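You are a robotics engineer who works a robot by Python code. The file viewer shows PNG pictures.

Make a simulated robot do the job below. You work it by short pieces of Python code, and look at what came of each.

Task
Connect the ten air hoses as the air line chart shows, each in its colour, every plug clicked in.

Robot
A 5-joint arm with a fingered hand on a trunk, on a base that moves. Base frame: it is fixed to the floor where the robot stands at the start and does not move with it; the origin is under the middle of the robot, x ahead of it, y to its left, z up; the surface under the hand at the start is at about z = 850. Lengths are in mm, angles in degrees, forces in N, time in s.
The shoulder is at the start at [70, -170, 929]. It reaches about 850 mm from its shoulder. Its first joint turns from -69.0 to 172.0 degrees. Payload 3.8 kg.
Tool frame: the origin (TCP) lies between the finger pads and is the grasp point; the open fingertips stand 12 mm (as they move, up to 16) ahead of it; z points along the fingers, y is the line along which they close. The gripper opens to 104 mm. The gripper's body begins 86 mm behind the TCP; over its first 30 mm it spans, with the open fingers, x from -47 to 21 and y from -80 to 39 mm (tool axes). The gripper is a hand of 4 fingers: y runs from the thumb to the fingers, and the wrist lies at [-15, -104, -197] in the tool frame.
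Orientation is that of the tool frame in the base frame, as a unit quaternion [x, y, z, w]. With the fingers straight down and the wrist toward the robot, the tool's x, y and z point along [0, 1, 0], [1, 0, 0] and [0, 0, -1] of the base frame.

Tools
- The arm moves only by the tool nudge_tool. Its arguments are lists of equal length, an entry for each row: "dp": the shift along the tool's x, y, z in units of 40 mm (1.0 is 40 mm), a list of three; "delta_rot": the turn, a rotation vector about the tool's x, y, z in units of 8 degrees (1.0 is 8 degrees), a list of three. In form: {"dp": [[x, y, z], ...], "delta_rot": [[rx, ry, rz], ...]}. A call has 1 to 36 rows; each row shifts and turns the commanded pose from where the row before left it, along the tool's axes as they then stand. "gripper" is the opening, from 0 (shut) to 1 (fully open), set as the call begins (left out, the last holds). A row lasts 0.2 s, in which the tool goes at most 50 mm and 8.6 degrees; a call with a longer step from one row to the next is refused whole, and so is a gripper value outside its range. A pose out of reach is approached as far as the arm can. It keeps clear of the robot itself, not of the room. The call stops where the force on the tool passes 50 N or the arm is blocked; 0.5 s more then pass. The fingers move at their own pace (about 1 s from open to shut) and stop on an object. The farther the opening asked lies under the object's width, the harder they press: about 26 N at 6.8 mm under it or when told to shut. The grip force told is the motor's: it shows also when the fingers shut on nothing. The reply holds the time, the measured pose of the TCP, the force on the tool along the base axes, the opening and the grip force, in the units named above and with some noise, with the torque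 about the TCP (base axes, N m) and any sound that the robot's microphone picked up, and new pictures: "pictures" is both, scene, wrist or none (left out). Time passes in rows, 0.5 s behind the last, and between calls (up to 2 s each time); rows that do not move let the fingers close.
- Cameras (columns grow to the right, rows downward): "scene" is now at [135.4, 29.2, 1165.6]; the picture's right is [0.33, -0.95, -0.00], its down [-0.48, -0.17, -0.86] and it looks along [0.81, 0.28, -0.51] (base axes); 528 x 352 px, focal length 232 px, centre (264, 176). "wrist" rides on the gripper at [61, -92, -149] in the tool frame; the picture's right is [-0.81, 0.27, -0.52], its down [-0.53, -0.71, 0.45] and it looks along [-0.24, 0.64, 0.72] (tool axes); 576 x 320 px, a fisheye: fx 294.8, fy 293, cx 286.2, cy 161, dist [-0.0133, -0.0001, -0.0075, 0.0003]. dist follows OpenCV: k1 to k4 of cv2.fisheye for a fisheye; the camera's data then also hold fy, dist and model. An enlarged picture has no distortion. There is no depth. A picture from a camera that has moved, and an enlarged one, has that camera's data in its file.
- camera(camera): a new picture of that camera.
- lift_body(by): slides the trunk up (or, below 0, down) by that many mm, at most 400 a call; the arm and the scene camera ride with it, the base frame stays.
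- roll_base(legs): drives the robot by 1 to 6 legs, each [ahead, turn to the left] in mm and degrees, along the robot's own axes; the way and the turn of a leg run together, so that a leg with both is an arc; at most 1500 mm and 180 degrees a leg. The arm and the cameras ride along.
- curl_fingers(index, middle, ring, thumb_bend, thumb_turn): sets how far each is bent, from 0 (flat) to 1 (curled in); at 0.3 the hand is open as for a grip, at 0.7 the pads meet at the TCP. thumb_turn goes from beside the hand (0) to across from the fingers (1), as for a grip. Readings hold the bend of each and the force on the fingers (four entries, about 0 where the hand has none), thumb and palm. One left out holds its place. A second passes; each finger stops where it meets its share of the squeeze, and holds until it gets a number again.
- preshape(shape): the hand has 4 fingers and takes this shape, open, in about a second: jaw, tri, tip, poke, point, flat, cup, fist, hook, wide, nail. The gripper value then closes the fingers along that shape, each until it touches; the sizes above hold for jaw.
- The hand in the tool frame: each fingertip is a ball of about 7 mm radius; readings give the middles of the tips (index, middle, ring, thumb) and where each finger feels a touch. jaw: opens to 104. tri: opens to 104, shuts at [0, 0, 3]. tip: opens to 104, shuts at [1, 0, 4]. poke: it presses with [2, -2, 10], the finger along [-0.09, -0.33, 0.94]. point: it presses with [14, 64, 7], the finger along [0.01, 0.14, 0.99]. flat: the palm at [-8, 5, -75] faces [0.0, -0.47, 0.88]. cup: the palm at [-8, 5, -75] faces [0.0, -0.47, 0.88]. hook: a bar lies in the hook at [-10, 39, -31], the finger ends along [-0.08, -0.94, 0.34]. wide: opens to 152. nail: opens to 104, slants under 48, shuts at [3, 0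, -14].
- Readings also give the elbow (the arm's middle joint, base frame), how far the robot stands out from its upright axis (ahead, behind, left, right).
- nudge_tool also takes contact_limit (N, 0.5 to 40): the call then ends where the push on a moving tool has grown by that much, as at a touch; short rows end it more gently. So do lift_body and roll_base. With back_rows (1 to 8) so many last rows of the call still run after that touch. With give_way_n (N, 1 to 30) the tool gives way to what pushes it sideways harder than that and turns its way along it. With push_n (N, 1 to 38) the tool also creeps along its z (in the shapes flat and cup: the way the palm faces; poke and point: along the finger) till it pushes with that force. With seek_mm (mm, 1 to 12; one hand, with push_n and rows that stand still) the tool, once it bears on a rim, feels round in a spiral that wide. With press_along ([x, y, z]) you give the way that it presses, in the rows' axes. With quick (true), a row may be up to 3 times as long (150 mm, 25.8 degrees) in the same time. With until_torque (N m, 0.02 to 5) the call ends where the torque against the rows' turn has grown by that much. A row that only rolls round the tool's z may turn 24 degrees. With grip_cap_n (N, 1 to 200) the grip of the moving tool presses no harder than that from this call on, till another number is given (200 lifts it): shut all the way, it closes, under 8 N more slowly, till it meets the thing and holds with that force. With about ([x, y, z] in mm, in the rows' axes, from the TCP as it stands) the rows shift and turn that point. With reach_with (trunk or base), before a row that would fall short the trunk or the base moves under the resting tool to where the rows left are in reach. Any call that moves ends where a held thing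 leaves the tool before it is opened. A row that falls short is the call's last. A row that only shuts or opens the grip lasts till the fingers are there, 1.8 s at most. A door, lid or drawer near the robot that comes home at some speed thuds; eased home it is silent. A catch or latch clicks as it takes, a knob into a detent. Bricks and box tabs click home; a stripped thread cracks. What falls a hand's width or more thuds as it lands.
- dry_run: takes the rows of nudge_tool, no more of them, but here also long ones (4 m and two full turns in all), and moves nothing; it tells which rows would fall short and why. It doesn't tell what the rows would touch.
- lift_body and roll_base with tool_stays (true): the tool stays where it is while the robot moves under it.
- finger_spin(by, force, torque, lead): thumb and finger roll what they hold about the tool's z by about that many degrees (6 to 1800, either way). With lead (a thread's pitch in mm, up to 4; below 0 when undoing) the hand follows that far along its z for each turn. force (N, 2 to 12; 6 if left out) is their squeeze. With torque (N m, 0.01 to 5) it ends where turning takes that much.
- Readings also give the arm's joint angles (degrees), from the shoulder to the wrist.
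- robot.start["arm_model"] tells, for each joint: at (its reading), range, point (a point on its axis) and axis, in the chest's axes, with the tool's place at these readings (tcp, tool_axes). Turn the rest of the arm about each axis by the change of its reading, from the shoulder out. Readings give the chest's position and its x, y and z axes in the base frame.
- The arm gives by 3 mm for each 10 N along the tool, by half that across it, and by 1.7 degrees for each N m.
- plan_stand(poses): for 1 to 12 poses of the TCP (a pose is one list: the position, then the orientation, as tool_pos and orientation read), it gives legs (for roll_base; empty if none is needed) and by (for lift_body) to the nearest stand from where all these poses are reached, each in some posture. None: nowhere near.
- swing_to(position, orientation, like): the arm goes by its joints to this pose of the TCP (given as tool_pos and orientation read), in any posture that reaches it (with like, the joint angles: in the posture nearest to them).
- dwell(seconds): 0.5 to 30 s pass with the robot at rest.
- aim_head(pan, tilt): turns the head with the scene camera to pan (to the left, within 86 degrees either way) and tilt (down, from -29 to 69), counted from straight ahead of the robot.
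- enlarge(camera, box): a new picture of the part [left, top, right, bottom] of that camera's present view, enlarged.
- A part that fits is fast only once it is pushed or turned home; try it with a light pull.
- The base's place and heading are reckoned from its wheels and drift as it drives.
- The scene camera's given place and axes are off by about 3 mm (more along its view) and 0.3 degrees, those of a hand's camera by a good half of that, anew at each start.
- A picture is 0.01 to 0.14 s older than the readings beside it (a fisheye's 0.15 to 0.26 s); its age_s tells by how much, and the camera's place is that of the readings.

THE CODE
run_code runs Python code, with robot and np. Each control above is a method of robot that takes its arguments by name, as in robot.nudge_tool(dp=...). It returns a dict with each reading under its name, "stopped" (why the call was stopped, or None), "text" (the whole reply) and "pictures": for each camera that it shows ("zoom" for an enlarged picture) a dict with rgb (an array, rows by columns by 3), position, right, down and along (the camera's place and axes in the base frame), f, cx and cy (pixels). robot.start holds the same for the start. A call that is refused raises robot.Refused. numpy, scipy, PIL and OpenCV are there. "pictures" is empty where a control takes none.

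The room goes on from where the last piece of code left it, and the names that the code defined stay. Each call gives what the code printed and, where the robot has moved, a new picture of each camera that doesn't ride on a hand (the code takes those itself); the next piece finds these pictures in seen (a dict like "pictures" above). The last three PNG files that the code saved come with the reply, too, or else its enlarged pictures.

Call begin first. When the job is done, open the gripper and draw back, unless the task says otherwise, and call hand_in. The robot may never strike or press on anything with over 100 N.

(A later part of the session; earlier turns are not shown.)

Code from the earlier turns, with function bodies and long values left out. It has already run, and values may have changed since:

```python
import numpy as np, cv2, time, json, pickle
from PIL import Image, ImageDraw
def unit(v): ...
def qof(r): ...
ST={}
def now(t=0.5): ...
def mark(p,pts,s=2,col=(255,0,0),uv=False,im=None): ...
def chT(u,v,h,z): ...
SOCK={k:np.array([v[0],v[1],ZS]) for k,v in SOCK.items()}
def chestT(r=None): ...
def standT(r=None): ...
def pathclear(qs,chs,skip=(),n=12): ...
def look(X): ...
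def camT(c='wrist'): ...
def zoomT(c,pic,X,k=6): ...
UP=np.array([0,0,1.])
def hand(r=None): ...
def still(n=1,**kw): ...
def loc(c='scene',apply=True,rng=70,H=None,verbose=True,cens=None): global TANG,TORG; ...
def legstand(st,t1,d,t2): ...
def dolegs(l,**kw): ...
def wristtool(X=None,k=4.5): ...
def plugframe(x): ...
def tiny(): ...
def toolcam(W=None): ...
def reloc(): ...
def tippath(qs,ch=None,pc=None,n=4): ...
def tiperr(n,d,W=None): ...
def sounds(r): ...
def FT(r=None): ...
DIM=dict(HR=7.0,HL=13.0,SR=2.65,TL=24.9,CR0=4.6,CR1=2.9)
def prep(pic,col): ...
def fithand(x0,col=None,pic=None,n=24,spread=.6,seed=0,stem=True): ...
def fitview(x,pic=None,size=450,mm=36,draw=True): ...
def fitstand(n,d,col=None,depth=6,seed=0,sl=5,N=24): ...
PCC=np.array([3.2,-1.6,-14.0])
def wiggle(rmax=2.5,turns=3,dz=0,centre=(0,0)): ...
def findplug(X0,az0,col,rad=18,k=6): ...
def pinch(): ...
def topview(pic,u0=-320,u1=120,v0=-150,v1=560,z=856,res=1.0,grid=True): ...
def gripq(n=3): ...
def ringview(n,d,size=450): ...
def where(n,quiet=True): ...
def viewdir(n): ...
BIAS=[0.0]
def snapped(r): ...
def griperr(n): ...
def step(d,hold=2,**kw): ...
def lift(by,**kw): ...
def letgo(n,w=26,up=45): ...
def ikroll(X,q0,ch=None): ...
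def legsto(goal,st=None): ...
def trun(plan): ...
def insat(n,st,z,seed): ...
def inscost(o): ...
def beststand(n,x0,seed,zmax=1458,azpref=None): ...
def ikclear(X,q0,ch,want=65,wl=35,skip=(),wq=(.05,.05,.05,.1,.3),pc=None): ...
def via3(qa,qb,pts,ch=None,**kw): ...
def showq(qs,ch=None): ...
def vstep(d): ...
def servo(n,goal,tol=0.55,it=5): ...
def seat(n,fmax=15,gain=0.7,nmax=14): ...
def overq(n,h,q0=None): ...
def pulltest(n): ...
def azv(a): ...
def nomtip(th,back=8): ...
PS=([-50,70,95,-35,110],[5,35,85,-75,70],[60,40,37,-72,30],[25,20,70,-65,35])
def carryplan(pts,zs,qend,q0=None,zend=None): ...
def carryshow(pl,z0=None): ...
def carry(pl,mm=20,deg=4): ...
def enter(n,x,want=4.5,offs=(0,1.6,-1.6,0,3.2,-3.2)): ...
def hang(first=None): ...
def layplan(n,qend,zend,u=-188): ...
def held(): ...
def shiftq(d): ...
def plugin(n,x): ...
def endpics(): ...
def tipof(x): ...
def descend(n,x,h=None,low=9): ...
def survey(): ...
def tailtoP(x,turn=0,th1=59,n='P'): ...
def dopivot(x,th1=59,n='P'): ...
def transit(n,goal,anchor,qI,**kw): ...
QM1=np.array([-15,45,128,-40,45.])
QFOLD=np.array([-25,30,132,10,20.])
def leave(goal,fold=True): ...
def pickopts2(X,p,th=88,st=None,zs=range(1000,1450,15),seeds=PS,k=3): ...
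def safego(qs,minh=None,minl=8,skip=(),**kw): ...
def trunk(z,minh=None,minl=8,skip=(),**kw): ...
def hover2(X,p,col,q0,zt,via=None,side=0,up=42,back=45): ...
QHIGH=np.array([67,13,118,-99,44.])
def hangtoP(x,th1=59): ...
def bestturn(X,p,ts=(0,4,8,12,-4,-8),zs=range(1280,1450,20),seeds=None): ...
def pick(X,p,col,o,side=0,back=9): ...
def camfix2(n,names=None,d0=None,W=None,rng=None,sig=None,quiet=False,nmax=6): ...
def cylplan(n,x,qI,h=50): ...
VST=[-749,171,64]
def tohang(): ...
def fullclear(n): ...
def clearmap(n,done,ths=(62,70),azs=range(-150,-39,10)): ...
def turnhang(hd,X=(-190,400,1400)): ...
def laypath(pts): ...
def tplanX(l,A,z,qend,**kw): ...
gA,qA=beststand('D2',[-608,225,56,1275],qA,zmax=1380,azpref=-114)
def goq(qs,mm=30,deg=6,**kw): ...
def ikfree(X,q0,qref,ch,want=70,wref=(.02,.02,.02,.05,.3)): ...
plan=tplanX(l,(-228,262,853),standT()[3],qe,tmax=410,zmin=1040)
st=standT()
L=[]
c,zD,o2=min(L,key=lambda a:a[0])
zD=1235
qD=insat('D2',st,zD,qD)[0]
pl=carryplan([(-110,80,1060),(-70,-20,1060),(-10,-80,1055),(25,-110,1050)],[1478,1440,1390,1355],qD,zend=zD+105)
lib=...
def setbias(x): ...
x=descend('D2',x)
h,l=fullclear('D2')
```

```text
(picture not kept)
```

```python
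tiny()
i0=ringview('D2',ST['d'],400); print(ST['gp'])
tp=np.mean([(lambda t:(np.array(t[0])+t[3])/2)(now()['fingertips']) for i in range(4)],0); print(tp)
ST['gp']=tp+[0,0,0.3]; g=griperr('D2'); print(g)
r=step(np.r_[-g[:2],0],3); print(FT(),sounds(r)); ok=snapped(r)
if not ok: ok=wiggle(1.8,3)
print(ok,FT(),-where('D2')[2])
Image.fromarray(np.hstack([i0,ringview('D2',ST['d'],400),fitview(fithand(x,n=6,stem=False),size=400)])).save('a.png')
```

```text
[  4.35  -3.17 -16.68]
[  1.45  -1.35 -16.25]
[-0.49 -2.07 24.89]
[ 2.43  0.04 16.12] []
wiggle: sank 0.7 F [ 2.6  0.3 14.2] [] 
False [ 2.6   0.34 14.16] 11.996216013127196
inhand th=-73.6 yaw=-1.2 roll=-29 tip=[35.3 -2.1 -5.8] (+-2.4) score=0.26 axis-mid=[ 0.1 -0.6 -0.4] grip at -10.2
at 2711 s; hardest press of base, trunk or arm so far: 42 N; pictures: scene, t.png, a.png
```

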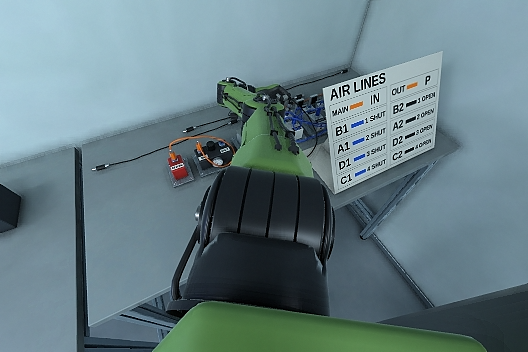

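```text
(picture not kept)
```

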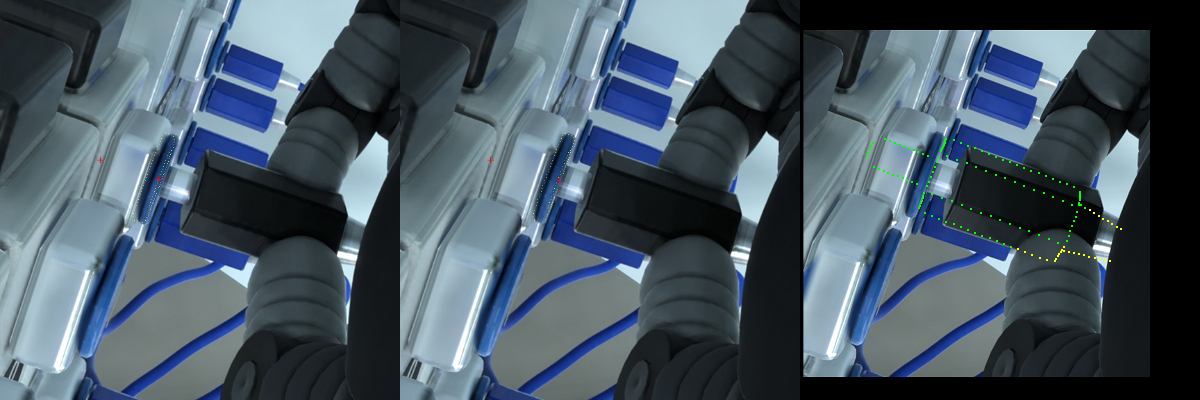

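```python
tiny()
lift(-0+6); now(); print(FT()); where('D2')
xs,Xw,pw,dep=fitstand('D2',ST['d'],depth=7,sl=8,N=40); f1=fitview(xs,size=600); hand()
P,R=toolcam(ST['W']); tp=np.mean([(lambda t:(np.array(t[0])+t[3])/2)(now()['fingertips']) for i in range(4)],0); print('pinch',(P+R@tp+ST['d']-SOCK['D2']).round(1),'view',viewdir('D2').round(2),xs.round(1))
Image.fromarray(np.hstack([f1,fitview(xs,size=600,draw=False)])).save('a.png')
```

```text
[ 2.08 -0.35  4.32]
standing D2: depth 6.0 lean [4.6 8.8] hex at [ 1.7  3.4 18.6] score 0.37 alts [([5.0, 9.0], np.float64(0.37)), ([5.0, 9.0], np.float64(0.37))]
w 6.4 ff 25.8 [25.7, 0.0, 0.0, 0.0, 24.7, 0.1] tips [3.7, 9.6, -13.7] [0.1, -11.9, -16.8] touch [[2.7, 5.5, -14.9], None, None, [0.0, -7.1, -16.2]] F [2.1, -0.23, 4.32] 
pinch [-0.8 -2.1 24.9] view [-0.39 -0.92 -0.  ] [  9.4  -4.5 -18.3 -63.8   2.6  29.8]
at 2714 s; hardest press of base, trunk or arm so far: 42 N; pictures: scene, t.png, a.png
```

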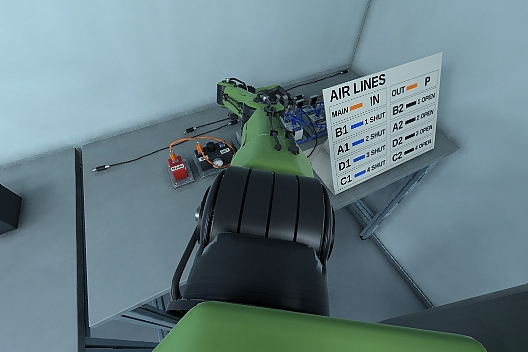

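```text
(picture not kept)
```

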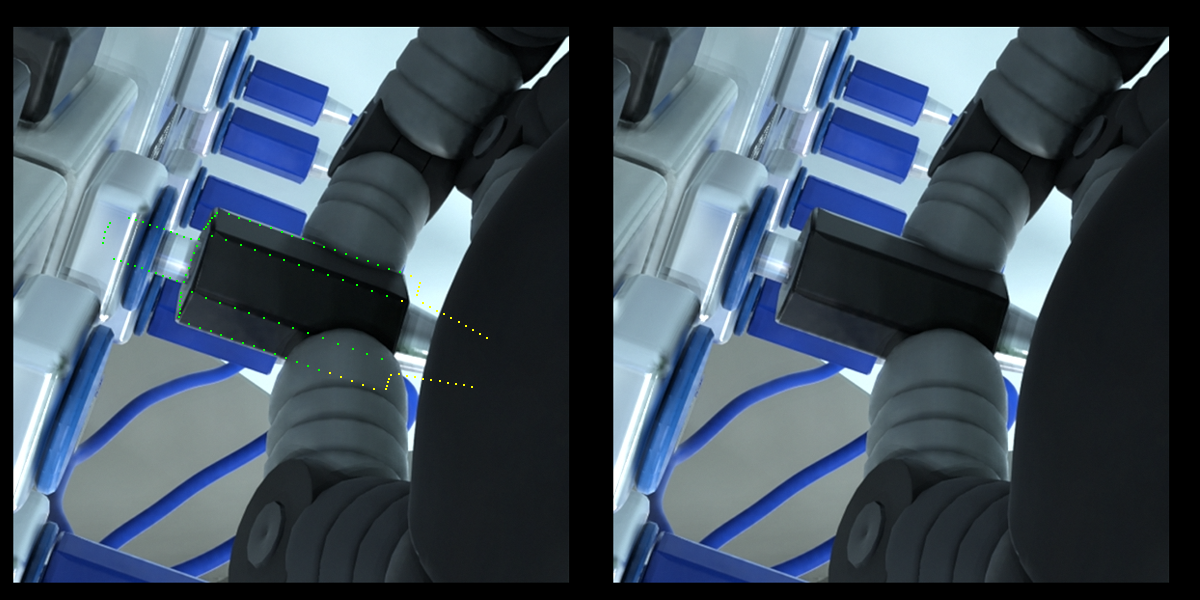

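```python
tiny()
a=viewdir('D2'); lift(1.5); ims=[]
for i in range(2):
    step(-2.2*a,3); where('D2'); P,R=toolcam(ST['W']); print(FT().round(1),(P+R@PCC+ST['d']-SOCK['D2']).round(1)); ST['zt']=wristtool(xs[:3],5); ims.append(fitview(xs,size=600,draw=False))
Image.fromarray(np.hstack(ims)).save('a.png')
```

```text
[ 2.8 -1.6  1.5] [-1.2 -0.1 23.5]
[ 1.9 -4.   3.5] [-1.4 -0.1 23.4]
at 2717 s; hardest press of base, trunk or arm so far: 42 N; pictures: scene, t.png, a.png
```

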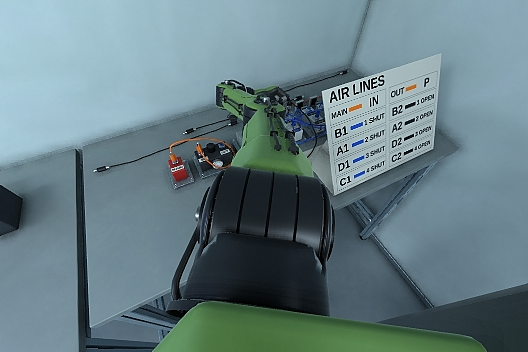

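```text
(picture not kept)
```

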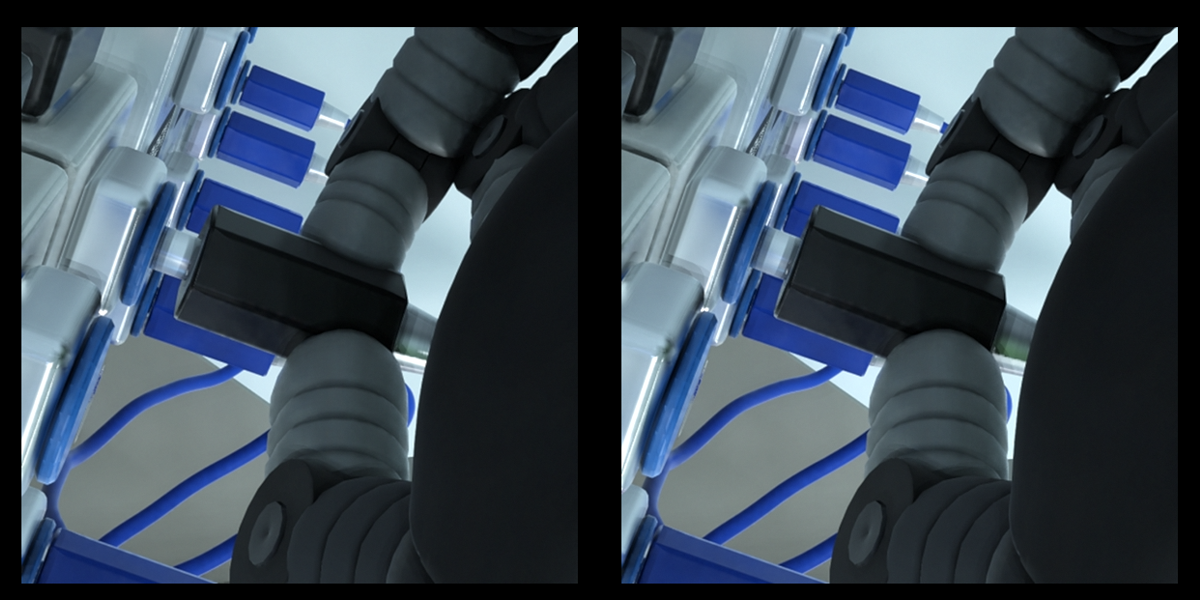

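```python
tiny()
ims=[]
still(4,gripper=0,grip_cap_n=5); now()
for i in range(2):
    if i: step(-1.5*a+[0.8,0,0],3)
    where('D2',False); P,R=toolcam(ST['W']); print(FT().round(1),(P+R@PCC+ST['d']-SOCK['D2']).round(1)); ST['zt']=wristtool(xs[:3],5); ims.append(fitview(xs,size=600,draw=False))
hand()
Image.fromarray(np.hstack(ims)).save('a.png')
```

```text
fix [ 1.9 -0.2 -0.7] C2:0.58/0.1 2O:0.48/0.1
[ 1.2 -1.5  3.5] [-0.8  1.9 23.7]
fix [ 1.3  0.1 -0.8] C2:0.58/0.2 2O:0.47/0.3
[ 0.  -1.1  3.8] [-0.2  1.8 23.6]
w 6.8 ff 5.2 [6.3, 0.0, 0.0, 0.0, 4.8, 0.0] tips [3.5, 9.6, -12.6] [0.8, -13.0, -15.2] touch [[4.2, 5.4, -13.2], None, None, [1.3, -7.6, -14.6]] F [0.11, -1.14, 3.82]
at 2720 s; hardest press of base, trunk or arm so far: 42 N; pictures: scene, t.png, a.png
```

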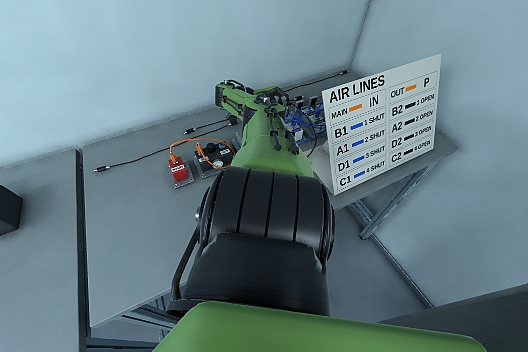

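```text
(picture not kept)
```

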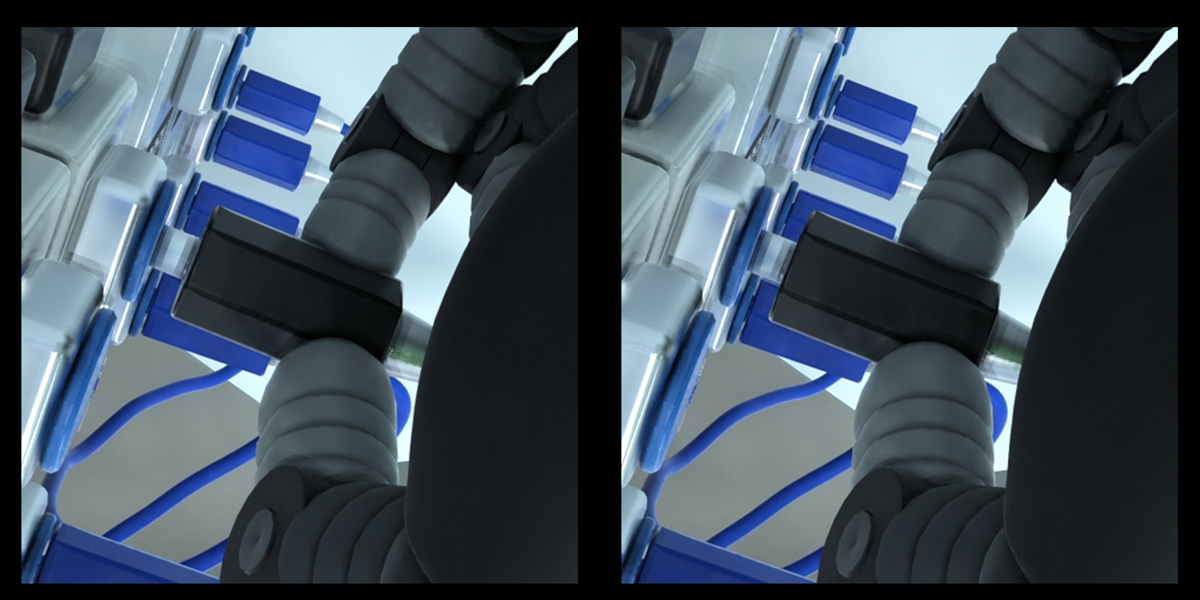

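```python
tiny()
W=camT(); P,R=toolcam(W); dn=R.T@-UP; print('hand th',np.degrees(np.arctan2(dn[0],dn[2])).round(1),'cam z',(W['position']+ST['d'])[2].round(1))
s=R.T@(SOCK['D2']-ST['d']-P); a_t=R.T@a; ims=[]; ST['zt']=wristtool(xs[:3],5.5); G=prep(ST['zt'],'k')
for le in (0,6,12):
    p_=unit(dn-np.radians(le)*a_t); y=np.r_[s-p_*(DIM['TL']-6),np.degrees(np.arctan2(-p_[0],p_[2])),np.degrees(np.arcsin(p_[1])),-25]
    ims.append(fitview(y,size=500,mm=26))
Image.fromarray(np.hstack(ims)).save('a.png')
```

```text
hand th 72.8 cam z 914.8
at 2720 s; hardest press of base, trunk or arm so far: 42 N; pictures: t.png, a.png
```

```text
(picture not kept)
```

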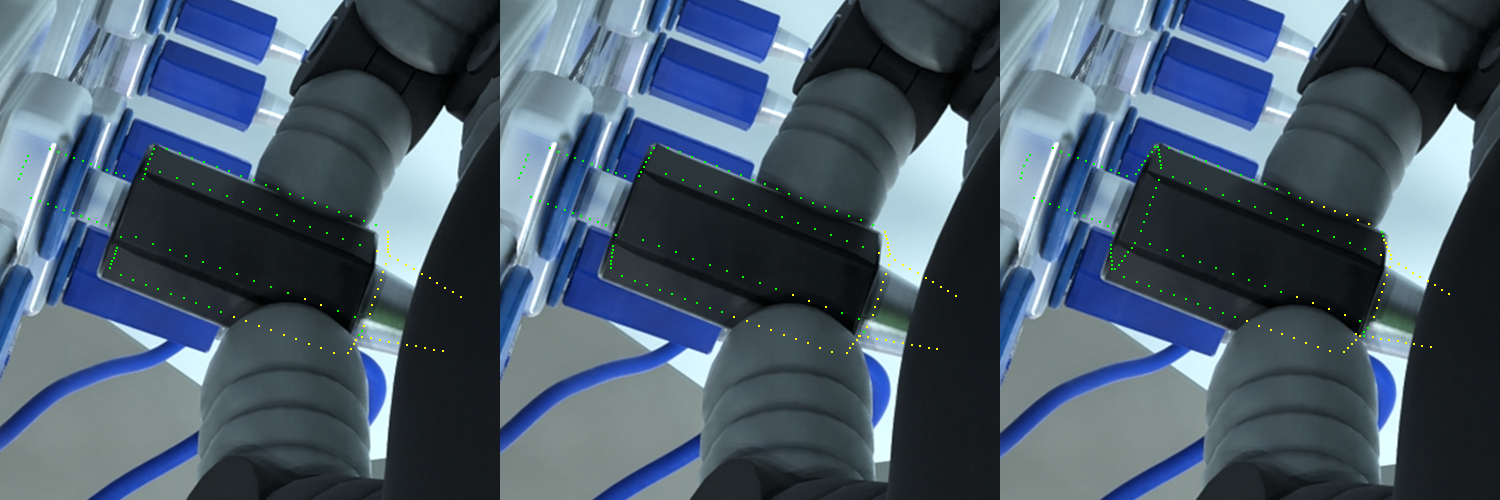

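```python
tiny()
def pressdown(fmax=14,n=9):
    log=[]; snap=False
    for i in range(n):
        r=vstep([0,0,-2]); F=FT(); log.append(f'{F[2]:.1f}({F[0]:.1f},{F[1]:.1f})'); 
        if sounds(r): log.append(str(sounds(r)))
        snap=snap or snapped(r)
        if F[2]>(fmax if not snap else 12): break
    print(' '.join(log)); return snap
still(4,gripper=0,grip_cap_n=200); now(); print(FT())
ok=pressdown()
if not ok: ok=wiggle(2.5,3)
ST['zt']=wristtool(xs[:3],5); Image.fromarray(fitview(xs,size=600,draw=False)).save('a.png'); hand()
```

```text
[ 1.01 -2.    1.95]
4.9(1.8,-2.6) 8.6(1.7,-3.2) 10.6(1.7,-3.9) 9.7(2.6,-3.7) 9.7(1.8,-3.8) ['heard: snap'] 13.8(2.0,-4.4)
w 6.1 ff 26.1 [26.9, 0.0, 0.0, 0.0, 22.6, 0.2] tips [4.3, 9.5, -13.9] [-1.4, -11.0, -15.9] touch [[3.6, 5.7, -14.0], None, None, [-0.5, -5.5, -15.9]] F [2.25, -4.29, 13.81]
at 2728 s; hardest press of base, trunk or arm so far: 42 N; pictures: scene, t.png, a.png
```

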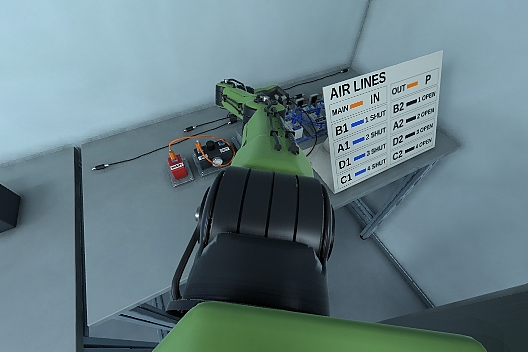

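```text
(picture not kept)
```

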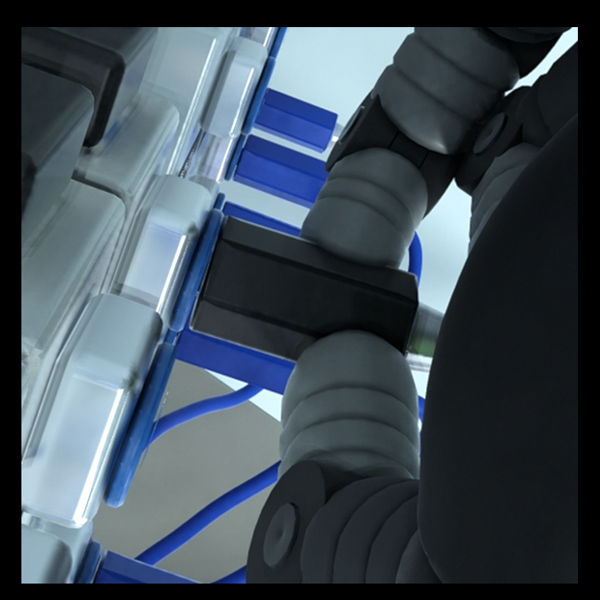

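```python
tiny()
lib='''
def pressdown(fmax=14,n=9):
    log=[]; snap=False
    for i in range(n):
        r=vstep([0,0,-2]); F=FT(); log.append(f'{F[2]:.1f}({F[0]:.1f},{F[1]:.1f})')
        if sounds(r): log.append(str(sounds(r)))
        snap=snap or snapped(r)
        if F[2]>(fmax if not snap else 12): break
    print(' '.join(log)); return snap
def seat(n,fmax=14,gain=0.7,nmax=14):
    log=[]; snap=False; e=where(n); a=viewdir(n); g0=a*np.clip(0.8*(e@a),-3,1.5)
    for i in range(nmax):
        g=griperr(n)-g0; dep=-tiperr(n,ST['d'],ST['W'])[0][2]; F=FT(); log.append(f'{dep:.1f}:{F[2]:.1f}({g[0]:.1f},{g[1]:.1f}|{F[0]:.0f},{F[1]:.0f})')
        if F[2]>(fmax if not snap else 12) or dep>17: break
        c=-gain*np.clip(g[:2],-1.5,1.5)*(ST['nob']>2); r=vstep(np.r_[c if np.linalg.norm(c)>0.4 else [0,0],-2.0])
        if sounds(r): log.append(str(sounds(r)))
        snap=snap or snapped(r)
        if r['stopped']: log.append(r['stopped']); break
    print(' '.join(log))
    if snap: return True
    return wiggle(2.2,3,centre=tuple(-1.0*a[:2]))
'''
open('lib80.py','w').write(lib); exec(lib)
ST['i1']=ringview('D2',ST['d'],330); step([0.8,-1.5,0],2)
if pulltest('D2'): letgo('D2',up=45)
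endpics(); print(pinch(),standT())
```

```text
pull [14.3, 2.8, -4.9] depth 14.7 []
let go [-0.1 -0.1  0.1]  []
[  51.2  -126.4   973.59] [-604.92  235.14   56.41 1274.9 ]
at 2738 s; hardest press of base, trunk or arm so far: 42 N; pictures: scene, t.png, a.png
```

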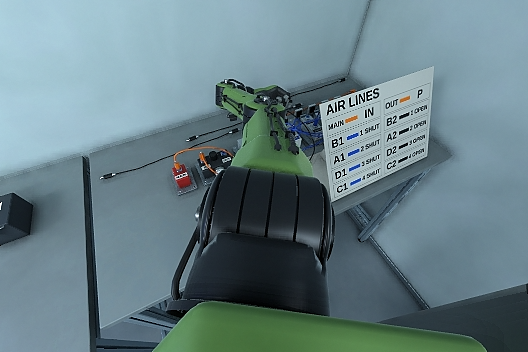

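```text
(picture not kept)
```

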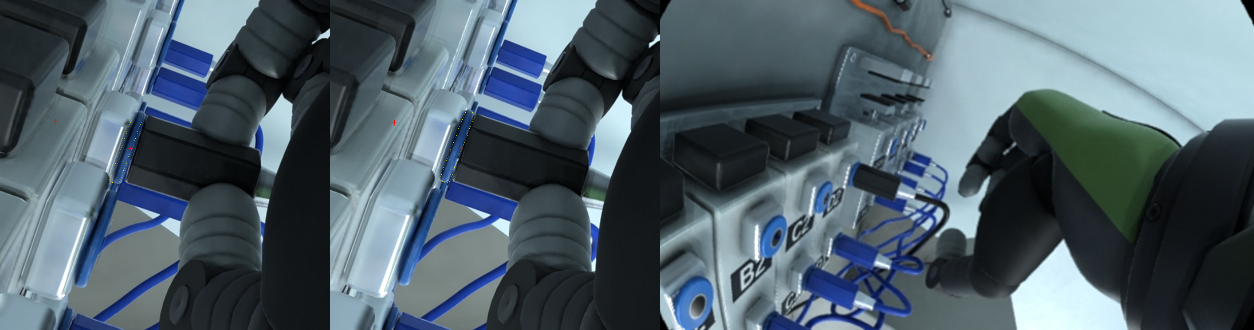

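```python
tiny()
lift(50,contact_limit=4); trunk(1470,minl=0); now(); q0=qof(ST['r'])
X,p=np.array([141,501,856.1]),azv(90)
t,o=bestturn(X,p,ts=(0,5,10,15,20,-5,-10),zs=range(1050,1450,25),seeds=PS[1:])
print(tippath([q0,QM1,QFOLD]),np.round(pathclear([q0,QM1,QFOLD],chestT())))
st=standT()
for dd in (-60,-120):
    for tt in (0,8,16):
        b=legstand(st,0,dd,tt); print(dd,tt,np.round(b),end=' '); oo=pickopts2(X,p,st=np.r_[b,0],zs=range(1050,1450,25),seeds=PS[1:3],k=1); print('' if oo else '--')
```

```text
turn 0 cost 0.06 z 1175 [ 40.  30.  68. -82.  43.] {'th': 87.8, 'yaw': 0.1, 'tilt': -0.0}
[[136, -7, 1101], [145, 173, 1063], [63, 358, 1088], [-90, 483, 1188], [-130, 501, 1201], [-169, 510, 1220], [-206, 510, 1246], [-238, 501, 1275]] [ 88. 124. 212.]
-60 0 [-636.  185.   56.] cost 4.60 z 1125 [ 54.  28.  52. -76.  39.] hard 100 {'th': 82.6, 'yaw': 1.9, 'tilt': -0.5}

-60 8 [-636.  185.   64.] cost 0.00 z 1200 [ 45.  35.  48. -70.  45.] hard 100 {'th': 88.0, 'yaw': -0.0, 'tilt': 0.0}

-60 16 [-636.  185.   72.] cost 1.29 z 1300 [ 42.  39.  27. -51.  51.] hard 100 {'th': 90.2, 'yaw': -0.7, 'tilt': 0.2}

-120 0 [-670.  135.   56.] --
-120 8 [-670.  135.   64.] cost 8.80 z 1100 [ 66.  34.  31. -65.  38.] hard 100 {'th': 80.3, 'yaw': 2.3, 'tilt': 0.0}

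-120 16 [-670.  135.   72.] cost 0.56 z 1100 [ 61.  43.  35. -70.  39.] hard 100 {'th': 86.3, 'yaw': 0.5, 'tilt': 0.1}
at 2744 s; hardest press of base, trunk or arm so far: 42 N; pictures: scene, t.png
```

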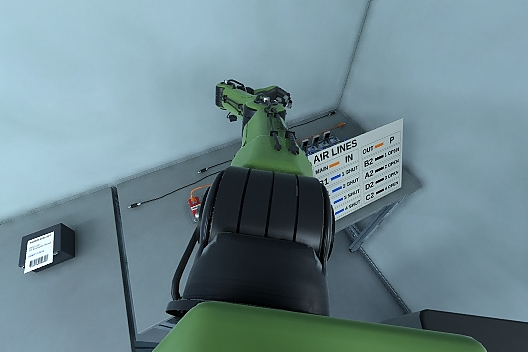

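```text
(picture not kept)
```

```python
tiny()
X,p,sc=findplug([141,501,856],90,'k')
o=pickopts2(X,p,zs=range(1120,1260,10),seeds=[o[2]],k=1)[0]
X,p,x=pick(X,p,'k',o)
```

```text
head sees [145.5 499.3] az 86 score 148
cost 0.70 z 1170 [ 40.  30.  68. -82.  46.] hard 96 {'th': 86.1, 'yaw': 0.7, 'tilt': -0.3}
plug [142.72 498.76 856.1 ] az 85.3 score 179 off [-0.13 -1.62  2.54]
grab [86.4, 1.6, -0.4] down [-0.4  1.4  2.5] (0.8, 0.0) on table (2.1, 16.4, 25.6) lifted (1.6, 14.2, 25.8)
(1.7, 13.7, 25.5)
inhand th=-86.2 yaw=-0.4 roll=-11 tip=[ 36.   -1.1 -11.8] (+-0.0) score=0.36 axis-mid=[-0.1 -0.   2. ] grip at -8.5
at 2769 s; hardest press of base, trunk or arm so far: 42 N; pictures: scene, t.png, a.png
```

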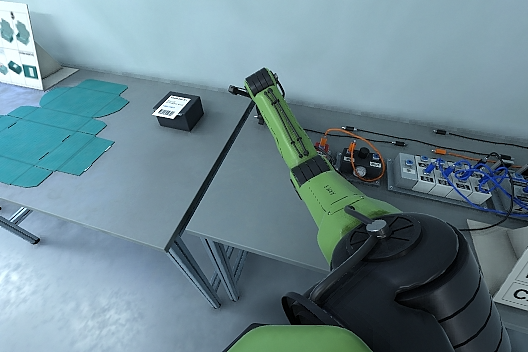

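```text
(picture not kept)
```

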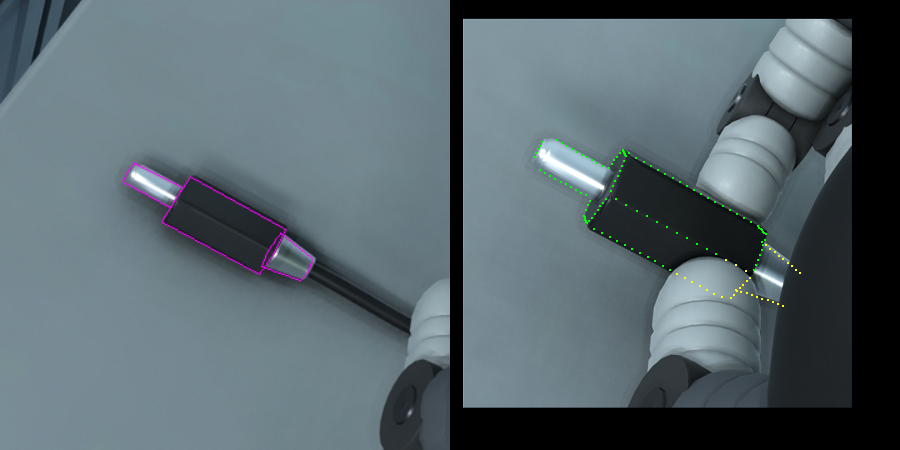

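```python
tiny()
trunk(1478,minl=0); held(); print(gripq(2)); q0=qof(ST['r']); print(pinch())
qs=via3(q0,QHIGH,[(140,460,1270),(130,450,1400),(40,490,1540)],want=50); showq(qs); print(np.round(pathclear([q0]+qs,chestT())))
safego(qs,mm=18,deg=4); held(); now(3)
leave(VST,fold=False); held(); print(gripq(1)); tohang()
H=look([-150,100,860])
Image.fromarray(np.hstack([cv2.resize(ST['mid'],(705,470)),topview(zoomT('scene',H,[-150,150,860],2),-320,150,-150,450)])).save('a.png')
```

```text
(1.2, 13.9, 26.0)
[ 142.05  490.49 1185.64]
[ 38.  37.  87. -93.  45.] [ 140.  460. 1270.] x [0.03 1.   0.06] z [ 0.17  0.06 -0.98] hard 106 low 312
[ 43.  42. 101. -97.  45.] [ 130.  450. 1400.] x [-0.02  0.99  0.16] z [ 0.39  0.16 -0.91] hard 124 low 332
[  52.   37.  121. -100.   44.] [  40.  490. 1540.] x [-0.27  0.89  0.37] z [ 0.55  0.46 -0.7 ] hard 219 low 349
[ 67.  13. 118. -99.  44.] [ -74.  607. 1640.] x [-0.51  0.58  0.63] z [ 0.29  0.81 -0.52] hard 326 low 432
[ 98. 326. 311.]
legs [[0.0, -33.0], [-79.0, 0.0]] stand [-677.   205.1   22.8 1480.2] 
legs [[0.0, 4.0], [-80.0, 0.0], [0.0, 36.0]] stand [-748.8  170.9   64.9 1480.7] 
[-749.2  167.    64.2 1480.7]
(0.8, 13.1, 26.4)
at 2813 s; hardest press of base, trunk or arm so far: 42 N; pictures: scene, t.png, a.png
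```

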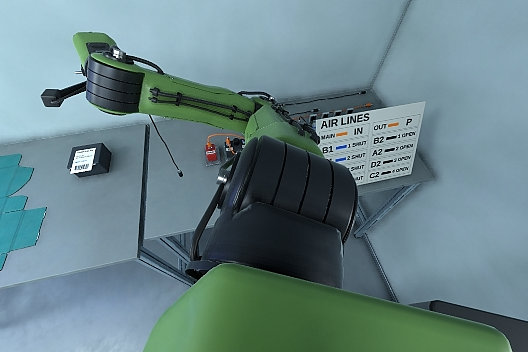

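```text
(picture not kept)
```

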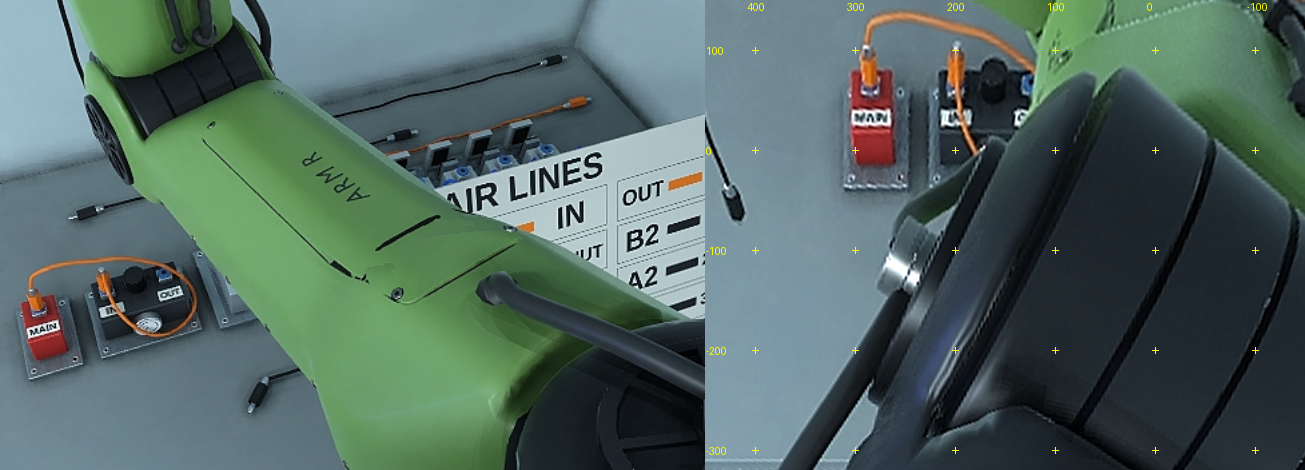

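```python
tiny()
x=hangtoP(x,54); x=dopivot(x,54); lift(50); now(1)
W=camT(); Image.fromarray(np.hstack([cv2.resize(W['rgb'],(810,450)),fitview(x)])).save('a.png')
nomtip(72); gA,qA=beststand('C2',[-608,235,58,1260],qA,zmax=1380,azpref=-104); ST['tip']=tipof(x)
```

```text
inhand th=-87.4 yaw=-0.7 roll=-9 tip=[ 36.1  -2.  -13.8] (+-0.0) score=0.45 axis-mid=[-0.  -0.8  0.3] grip at -8.2
pivot plan cost 1.20 z 1206 [-42.  84.  88. -92.  46.] [  15.   65.   55. -105.   34.] low [15. 25. 29. 27. 19. 19. 24. 15. 11.] hard 104
inhand th=-86.7 yaw=0.1 roll=-21 tip=[ 36.6  -1.1 -13. ] (+-0.0) score=0.44 axis-mid=[-0.   0.   0.8] grip at -7.9
fix [1.3 0.  0.1] P:0.65/0.1 A2:0.63/0.2 B2:0.44/0.6
inhand th=-86.4 yaw=-0.2 roll=-21 tip=[ 36.5  -1.4 -13.1] (+-0.0) score=0.43 axis-mid=[-0.  -0.1  0.7] grip at -7.9
fix [ 1.7 -2.1 -1.8] P:0.85/0.0 OUT:0.82/0.1
over P [-0.4 -0.6  9.5] lean [-0.1  0. ]
enter 0 [-0.4  0.5  2.5] 1.2:-0.0 2.9:1.7 4.8:3.3 at along -0.3 side -0.9
inhand th=-86.2 yaw=-2.4 roll=-21 tip=[ 36.   -2.4 -13. ] (+-0.0) score=0.44 axis-mid=[-0.1 -0.2  1.1] grip at -8.0
pivot F [[-0.0, -0.6, 0.4], [-0.3, -0.3, 1.4], [0.1, -0.8, 1.0]] out 0.3 []
inhand th=-60.5 yaw=1.6 roll=-25 tip=[32.5 -1.   0.9] (+-1.5) score=0.40 axis-mid=[ 0.3 -0.7 -0.4] grip at -7.7
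(2.8, 12.7, 26.4)
C2 stand [-628.  261.   59. 1264.] cost 0.48 [ -0.  63.  37. -97.  37.] e 0.0 hard 145 low 14 arm 55 base 55 az -95
at 2862 s; hardest press of base, trunk or arm so far: 42 N; pictures: scene, t.png, a.png
```

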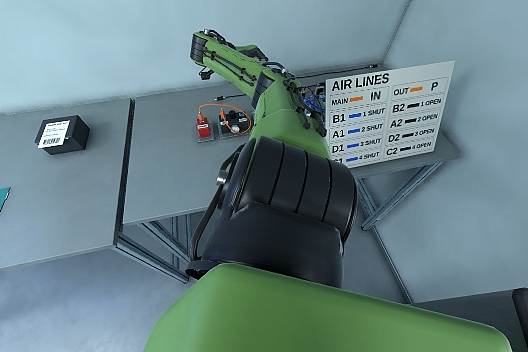

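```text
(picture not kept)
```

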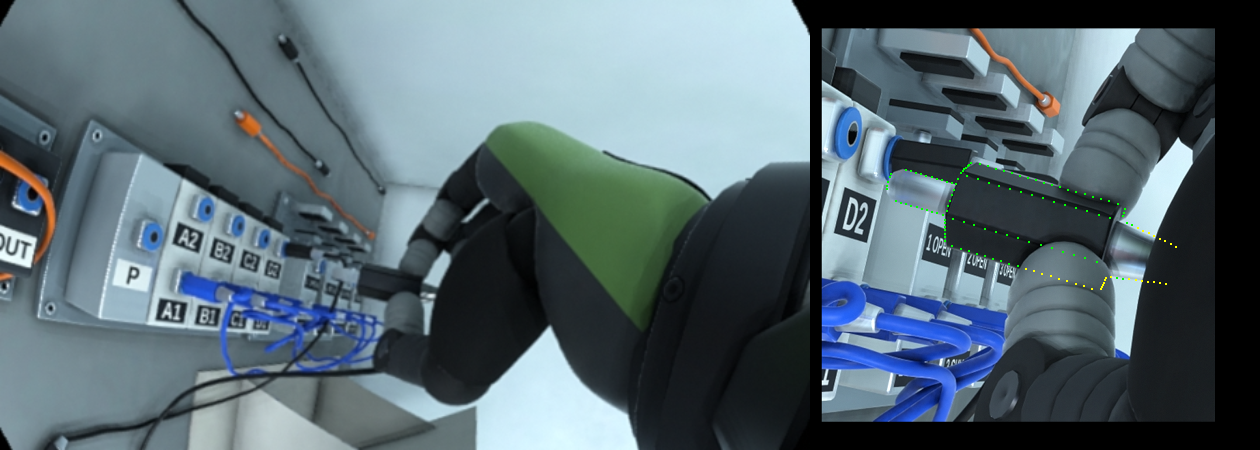

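```python
tiny()
nomtip(72)
for b in ([-628,261,59],[-615,240,59],[-620,230,62],[-625,215,64]):
    L=[(inscost(insat('C2',b,z,qA)),z) for z in range(1210,1330,15)]; c,z=min(L); o2=insat('C2',b,z,qA); print(b,'cost %.2f z %d'%(c,z),o2[0].round(),'e %.1f hard %.0f low %.0f arm %.0f base %.0f az %.0f'%o2[1:])
ST['tip']=tipof(x); gA=np.array([-620,230,62,1250.])
hang(); print(gripq(2)); l=legsto(gA); turnhang(standT()[2]+l[0])
qs=laypath([(-185,335,1330),(-185,330,1250),(-210,270,1205),(-240,170,1160),(-225,40,1130)]); showq(qs)
safego(qs,mm=15,deg=4); held(); now(1)
H=look([-200,200,860]); z=zoomT('scene',H,[-180,200,860],2)
Image.fromarray(np.hstack([cv2.resize(z['rgb'],(705,470)),topview(z,-320,150,-150,450)])).save('a.png')
```

```text
[-628, 261, 59] cost 0.27 z 1285 [ -3.  62.  38. -94.  39.] e 0.0 hard 145 low 14 arm 50 base 55 az -91
[-615, 240, 59] cost 0.38 z 1300 [ -4.  60.  42. -99.  41.] e 0.0 hard 124 low 14 arm 51 base 57 az -92
[-620, 230, 62] cost 0.34 z 1315 [ -3.  59.  36. -95.  42.] e 0.0 hard 141 low 14 arm 50 base 67 az -91
[-625, 215, 64] cost 0.44 z 1315 [ -2.  59.  32. -94.  42.] e 0.0 hard 145 low 14 arm 51 base 81 az -92
(2.6, 13.3, 25.9)
turned [-749.7  168.2   23.8 1479.7] [-152.  311. 1399.]
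[  33.   -4.  122. -104.   55.] [-168.  306. 1329.] x [0.22 0.71 0.67] z [ 0.13  0.66 -0.74] hard 339 low 317
[  29.   -4.  114. -104.   55.] [-172.  307. 1249.] x [0.33 0.77 0.55] z [-0.02  0.59 -0.81] hard 340 low 310
[  18.   -2.  123. -102.   55.] [-210.  270. 1205.] x [0.35 0.77 0.53] z [ 0.    0.57 -0.82] hard 323 low 302
[   5.   11.  131. -101.   55.] [-240.  170. 1160.] x [0.36 0.86 0.36] z [ 0.04  0.37 -0.93] hard 244 low 301
[  -1.   30.  128. -100.   55.] [-225.   40. 1130.] x [0.39 0.92 0.02] z [ 0.04  0.01 -1.  ] hard 134 low 264
at 2903 s; hardest press of base, trunk or arm so far: 42 N; pictures: scene, t.png, a.png
```

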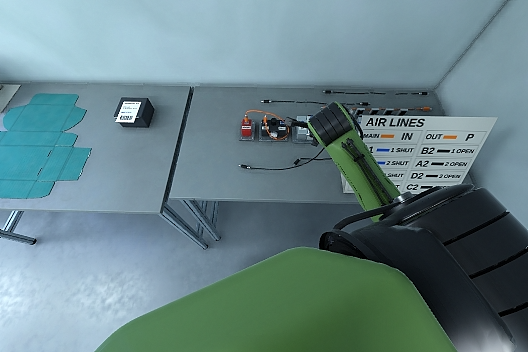

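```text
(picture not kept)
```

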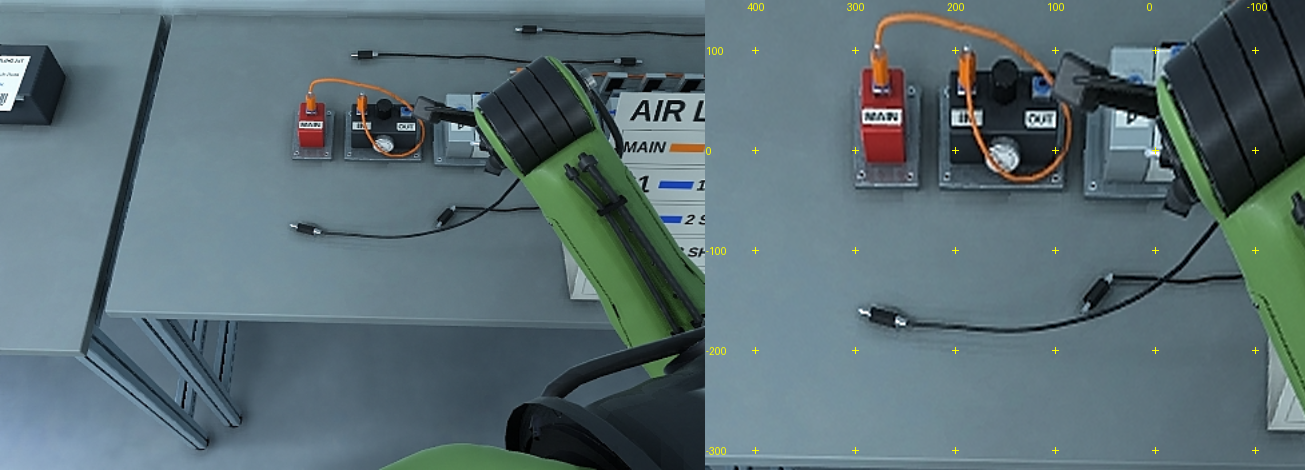

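```python
tiny()
lib='''
def tovalve(n,x,gA,qA,tail,azw=-100):
    l=legsto(gA); chg=chT(*gA[:3],1478); qe=ikroll(SOCK[n]*[0,1,0]+[-60,96,1090.],np.array([-30,62,95,-100,45.]),chg)
    plan=tplanX(l,(tail[0],tail[1]-20,853),standT()[3],qe,tmax=410,zmin=1040,verbose=False); trun(plan); reloc(); st=standT(); print(st.round(1),pinch().round())
    x=fithand(x,n=16); ST['tip']=tipof(x); L=[]
    for z in range(1200,1400,10): o2=insat(n,st,z,qA); L.append((inscost(o2)+(0.08*(o2[6]-azw))**2,z,o2))
    c,zD,o2=min(L,key=lambda a:a[0]); qD=o2[0]; print('cost %.2f z %d'%(c,zD),qD.round(),'e %.1f hard %.0f low %.0f arm %.0f base %.0f az %.0f'%o2[1:]); v=SOCK[n][1]
    pl=carryplan([(-110,max(80,v+170),1060),(-70,v+106,1060),(-10,v+46,1055)],[1478,max(1440,zD+150),max(1400,zD+125)],qD,zend=zD+105); carryshow(pl); carry(pl); now()
    x=fithand(x,n=12); ST['tip']=tipof(x); ST['d']=camfix2(n); print(tiperr(n,ST['d'],ST['W']))
    Image.fromarray(np.array(mark(ST['W'],[SOCK[n]-ST['d']],2))).save('a.png'); return x
'''
open('lib81.py','w').write(lib); exec(lib)
qs=laypath([(-275,15,1150)]); showq(qs); safego(qs,mm=15,deg=4)
x=tovalve('C2',x,gA,qA,(-190,230))
```

```text
[  -6.   34.  132. -104.   50.] [-254.   13. 1130.] x [ 0.32  0.94 -0.12] z [-0.02 -0.12 -0.99] hard 131 low 272
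cost 3.0 bad [] hard 106 low 129 tether 345 last [115. 112. 336.] base 67 end [-620.  230.   62. 1480.]
stand [-617.6  230.1   62.9 1478.8] (1.3, 13.4, 25.5)
loc: too few []
loc n=8/8 score=0.91 rot=0.02 shift=[-1.47  2.06] res=1.0 MAIN IN OUT A1 A2 B1 C1 D1
[-619.3  231.9   62.9 1478.5] [ -82.  182. 1045.]
inhand th=-67.3 yaw=0.3 roll=29 tip=[33.6 -1.  -2.8] (+-0.0) score=0.41 axis-mid=[ 0.3 -0.9 -0.6] grip at -7.0
cost 1.05 z 1330 [  5.  58.  23. -88.  43.] e 0.0 hard 152 low 14 arm 71 base 66 az -96
[-54.  62. 122. -99.  35.] 1478 [-110.   86. 1059.] x [-0.6  0.1 -0.8] [175. 111. 285.]
[ -47.   58.  104. -104.   38.] 1480 [ -69.   22. 1059.] x [-0.4  0.1 -0.9] [127. 104. 218.]
[   7.   54.   25. -106.   40.] 1455 [  -9.  -39. 1054.] x [ 0.2  0.2 -1. ] [126.  94. 138.]
[  5.  58.  23. -88.  43.] 1435 [  49.  -85. 1036.] x [ 0.3  0.3 -0.9] [134.  97. 139.]
inhand th=-69.4 yaw=0.5 roll=29 tip=[34.6 -1.2 -4.9] (+-0.0) score=0.39 axis-mid=[ 0.6 -1.1 -1.7] grip at -7.3
fix [ 4.  -0.5 -0.1] C2:0.63/0.0 B2:0.62/0.0 A2:0.62/0.1 1O:0.62/0.2 2O:0.60/0.1 3O:0.57/0.1
(array([ 3.96, -1.04, 91.22]), array([ 0.02,  0.03, -1.  ]))
at 2935 s; hardest press of base, trunk or arm so far: 42 N; pictures: scene, t.png, a.png
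```

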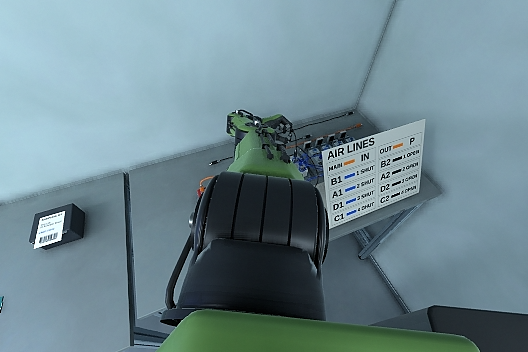

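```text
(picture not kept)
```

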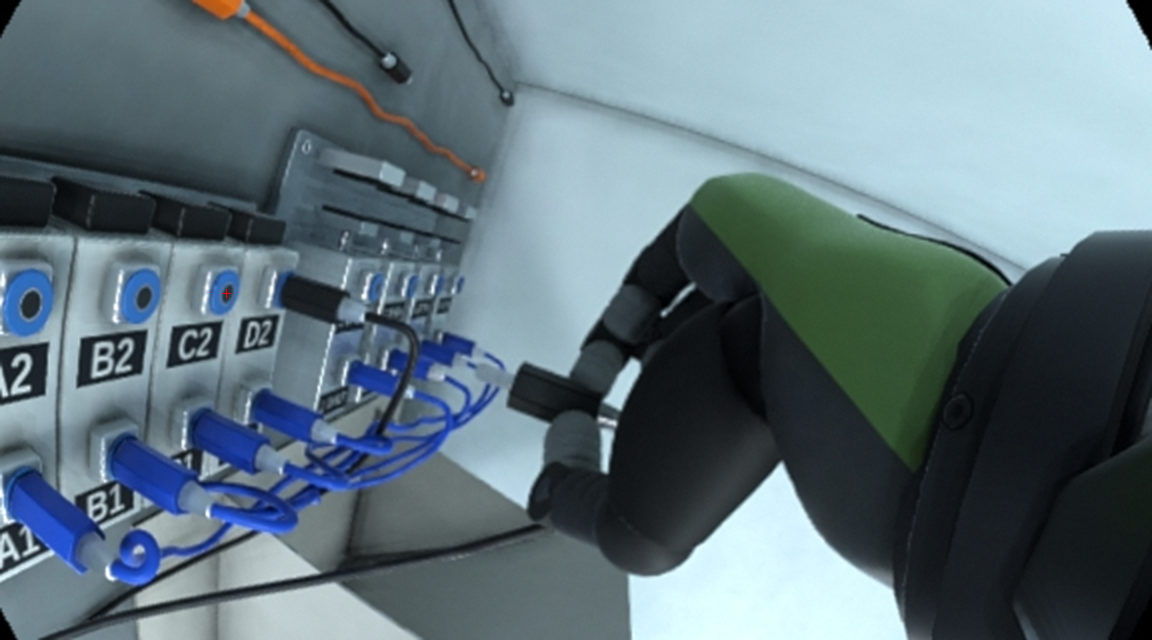

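```python
tiny()
lib='''
fithand0=fithand
def fithand(x0,col=None,pic=None,n=24,spread=.6,seed=0,stem=True):
    x=fithand0(x0,col,pic,n,spread,seed,stem); M=[ST['r']['fingertips']]+[now()['fingertips'] for i in range(2)]; mid=np.mean([(np.array(t[0])+t[3])/2 for t in M],0)
    X,p,a,b=plugframe(x); o=ST['zt']['position']; g=X+p*((mid-X)@p); v=unit(g-o); v2=v-p*(v@p); k=((mid-g)@v2)/(v2@v2)
    x=x.copy(); x[:3]=X+0.85*k*unit(X-o); X=x[:3]; ST['gp']=X+p*((mid-X)@p); return x
def setbias(x,n='P'): BIAS[0]=-2.1 if n[0] in '1234' else -0.7
'''
open('lib82.py','w').write(lib); exec(lib)
x=descend('C2',x); setbias(x,'C2'); h,l=fullclear('C2')
if l>2 and h>25:
    x=plugin('C2',x); letgo('C2',up=45); endpics(); print(pinch(),qof(ST['r']),standT())
```

```text
inhand th=-68.8 yaw=1.0 roll=29 tip=[34.3 -0.8 -4.4] (+-0.2) score=0.35 axis-mid=[ 0.6 -1.1 -1.4] grip at -7.1
fix [ 1.8 -0.8 -1. ] C2:0.61/0.0 B2:0.65/0.2 A2:0.63/0.3 1O:0.50/0.7 2O:0.63/0.4
over C2 [-0.3 -2.2  8.8] lean [0.4 0.2] [  2.  58.  26. -91.  43.] z 1351 hard 156 low 14
at depth: hard 156 [19 22 20 36 40 51  9 16 27 33 41 22 33 32 46 55 76 76 54 47 52 19 41] arm 61
enter 0 [0.2 1.1 3.3] 0.6:0.8 1.9:1.7 2.9:3.7 5.1:3.3 at along -1.3 side -0.3
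inhand th=-67.4 yaw=0.4 roll=28 tip=[33.6 -0.8 -3.7] (+-0.1) score=0.36 axis-mid=[ 0.3 -0.5 -0.8] grip at -6.7
5.0:3.6(-0.2,1.8|-0,0) 6.3:5.2(0.4,1.9|0,0) 7.1:8.6(-0.1,1.8|1,-0) 8.7:9.9(0.4,1.0|-0,-0) 8.8:12.4(0.2,1.3|-0,-1) ['heard: snap'] 12.6:8.9(0.3,1.5|1,-1) 12.9:12.2(0.0,0.9|1,-1)
snap True [ 1.  -0.7 12.2]
pull [12.6, 2.3, -3.8] depth 10.4 []
let go [-0.3  0.  -0.3]  []
[ 45.61 -81.33 978.27] [  2.2  57.7  26.8 -91.5  42.9] [-619.16  233.54   62.9  1374.2 ]
at 2962 s; hardest press of base, trunk or arm so far: 42 N; pictures: scene, t.png, a.png
```

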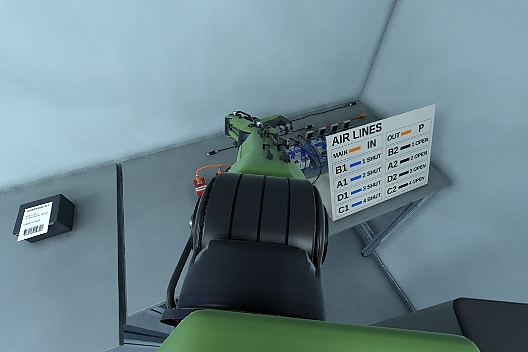

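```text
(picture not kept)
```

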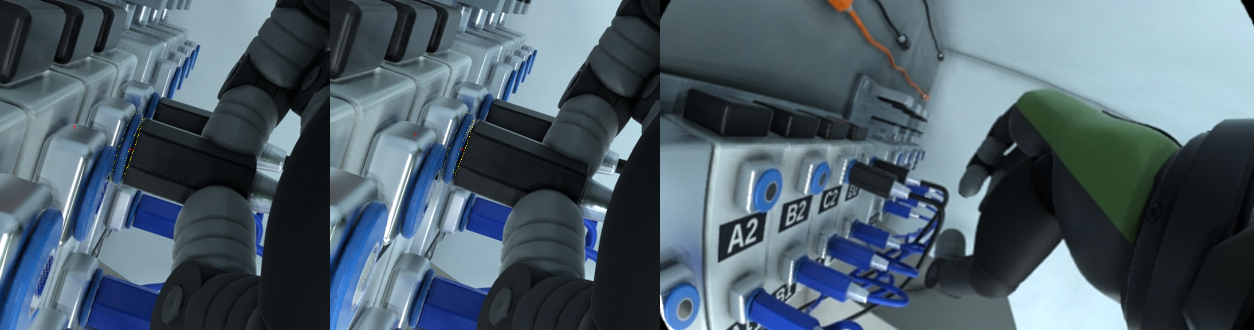

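```python
tiny()
lift(50,contact_limit=4); trunk(1474,minl=0); now()
safego([QM1,QFOLD],mm=30); l=legsto(VST); dolegs([l[0]*1.02,l[1],0]); H=look([-100,50,860]); loc(H=H); H=camT('scene'); z=zoomT('scene',H,[-80,50,880],3)
Image.fromarray(np.hstack([cv2.resize(z['rgb'],(900,600)),topview(z,-280,120,-200,300,res=400/600)])).save('a.png'); print(standT())
```

```text
legs [[0.0, -39.0], [-144.0, 0.0]] stand [-752.6  175.8   22.6 1474.8] 
loc n=5/5 score=0.87 rot=1.03 shift=[ 5.38 12.41] res=0.6 MAIN A1 B1 C1 D1
[-748.64  174.65   23.65 1473.8 ]
at 2982 s; hardest press of base, trunk or arm so far: 42 N; pictures: scene, t.png, a.png
```

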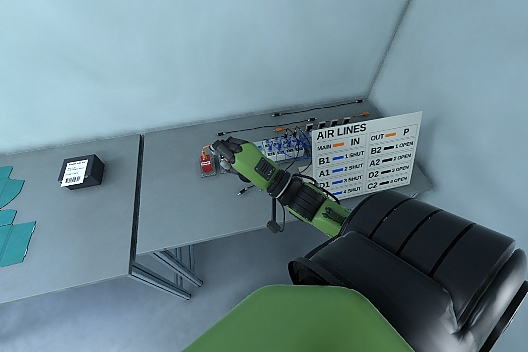

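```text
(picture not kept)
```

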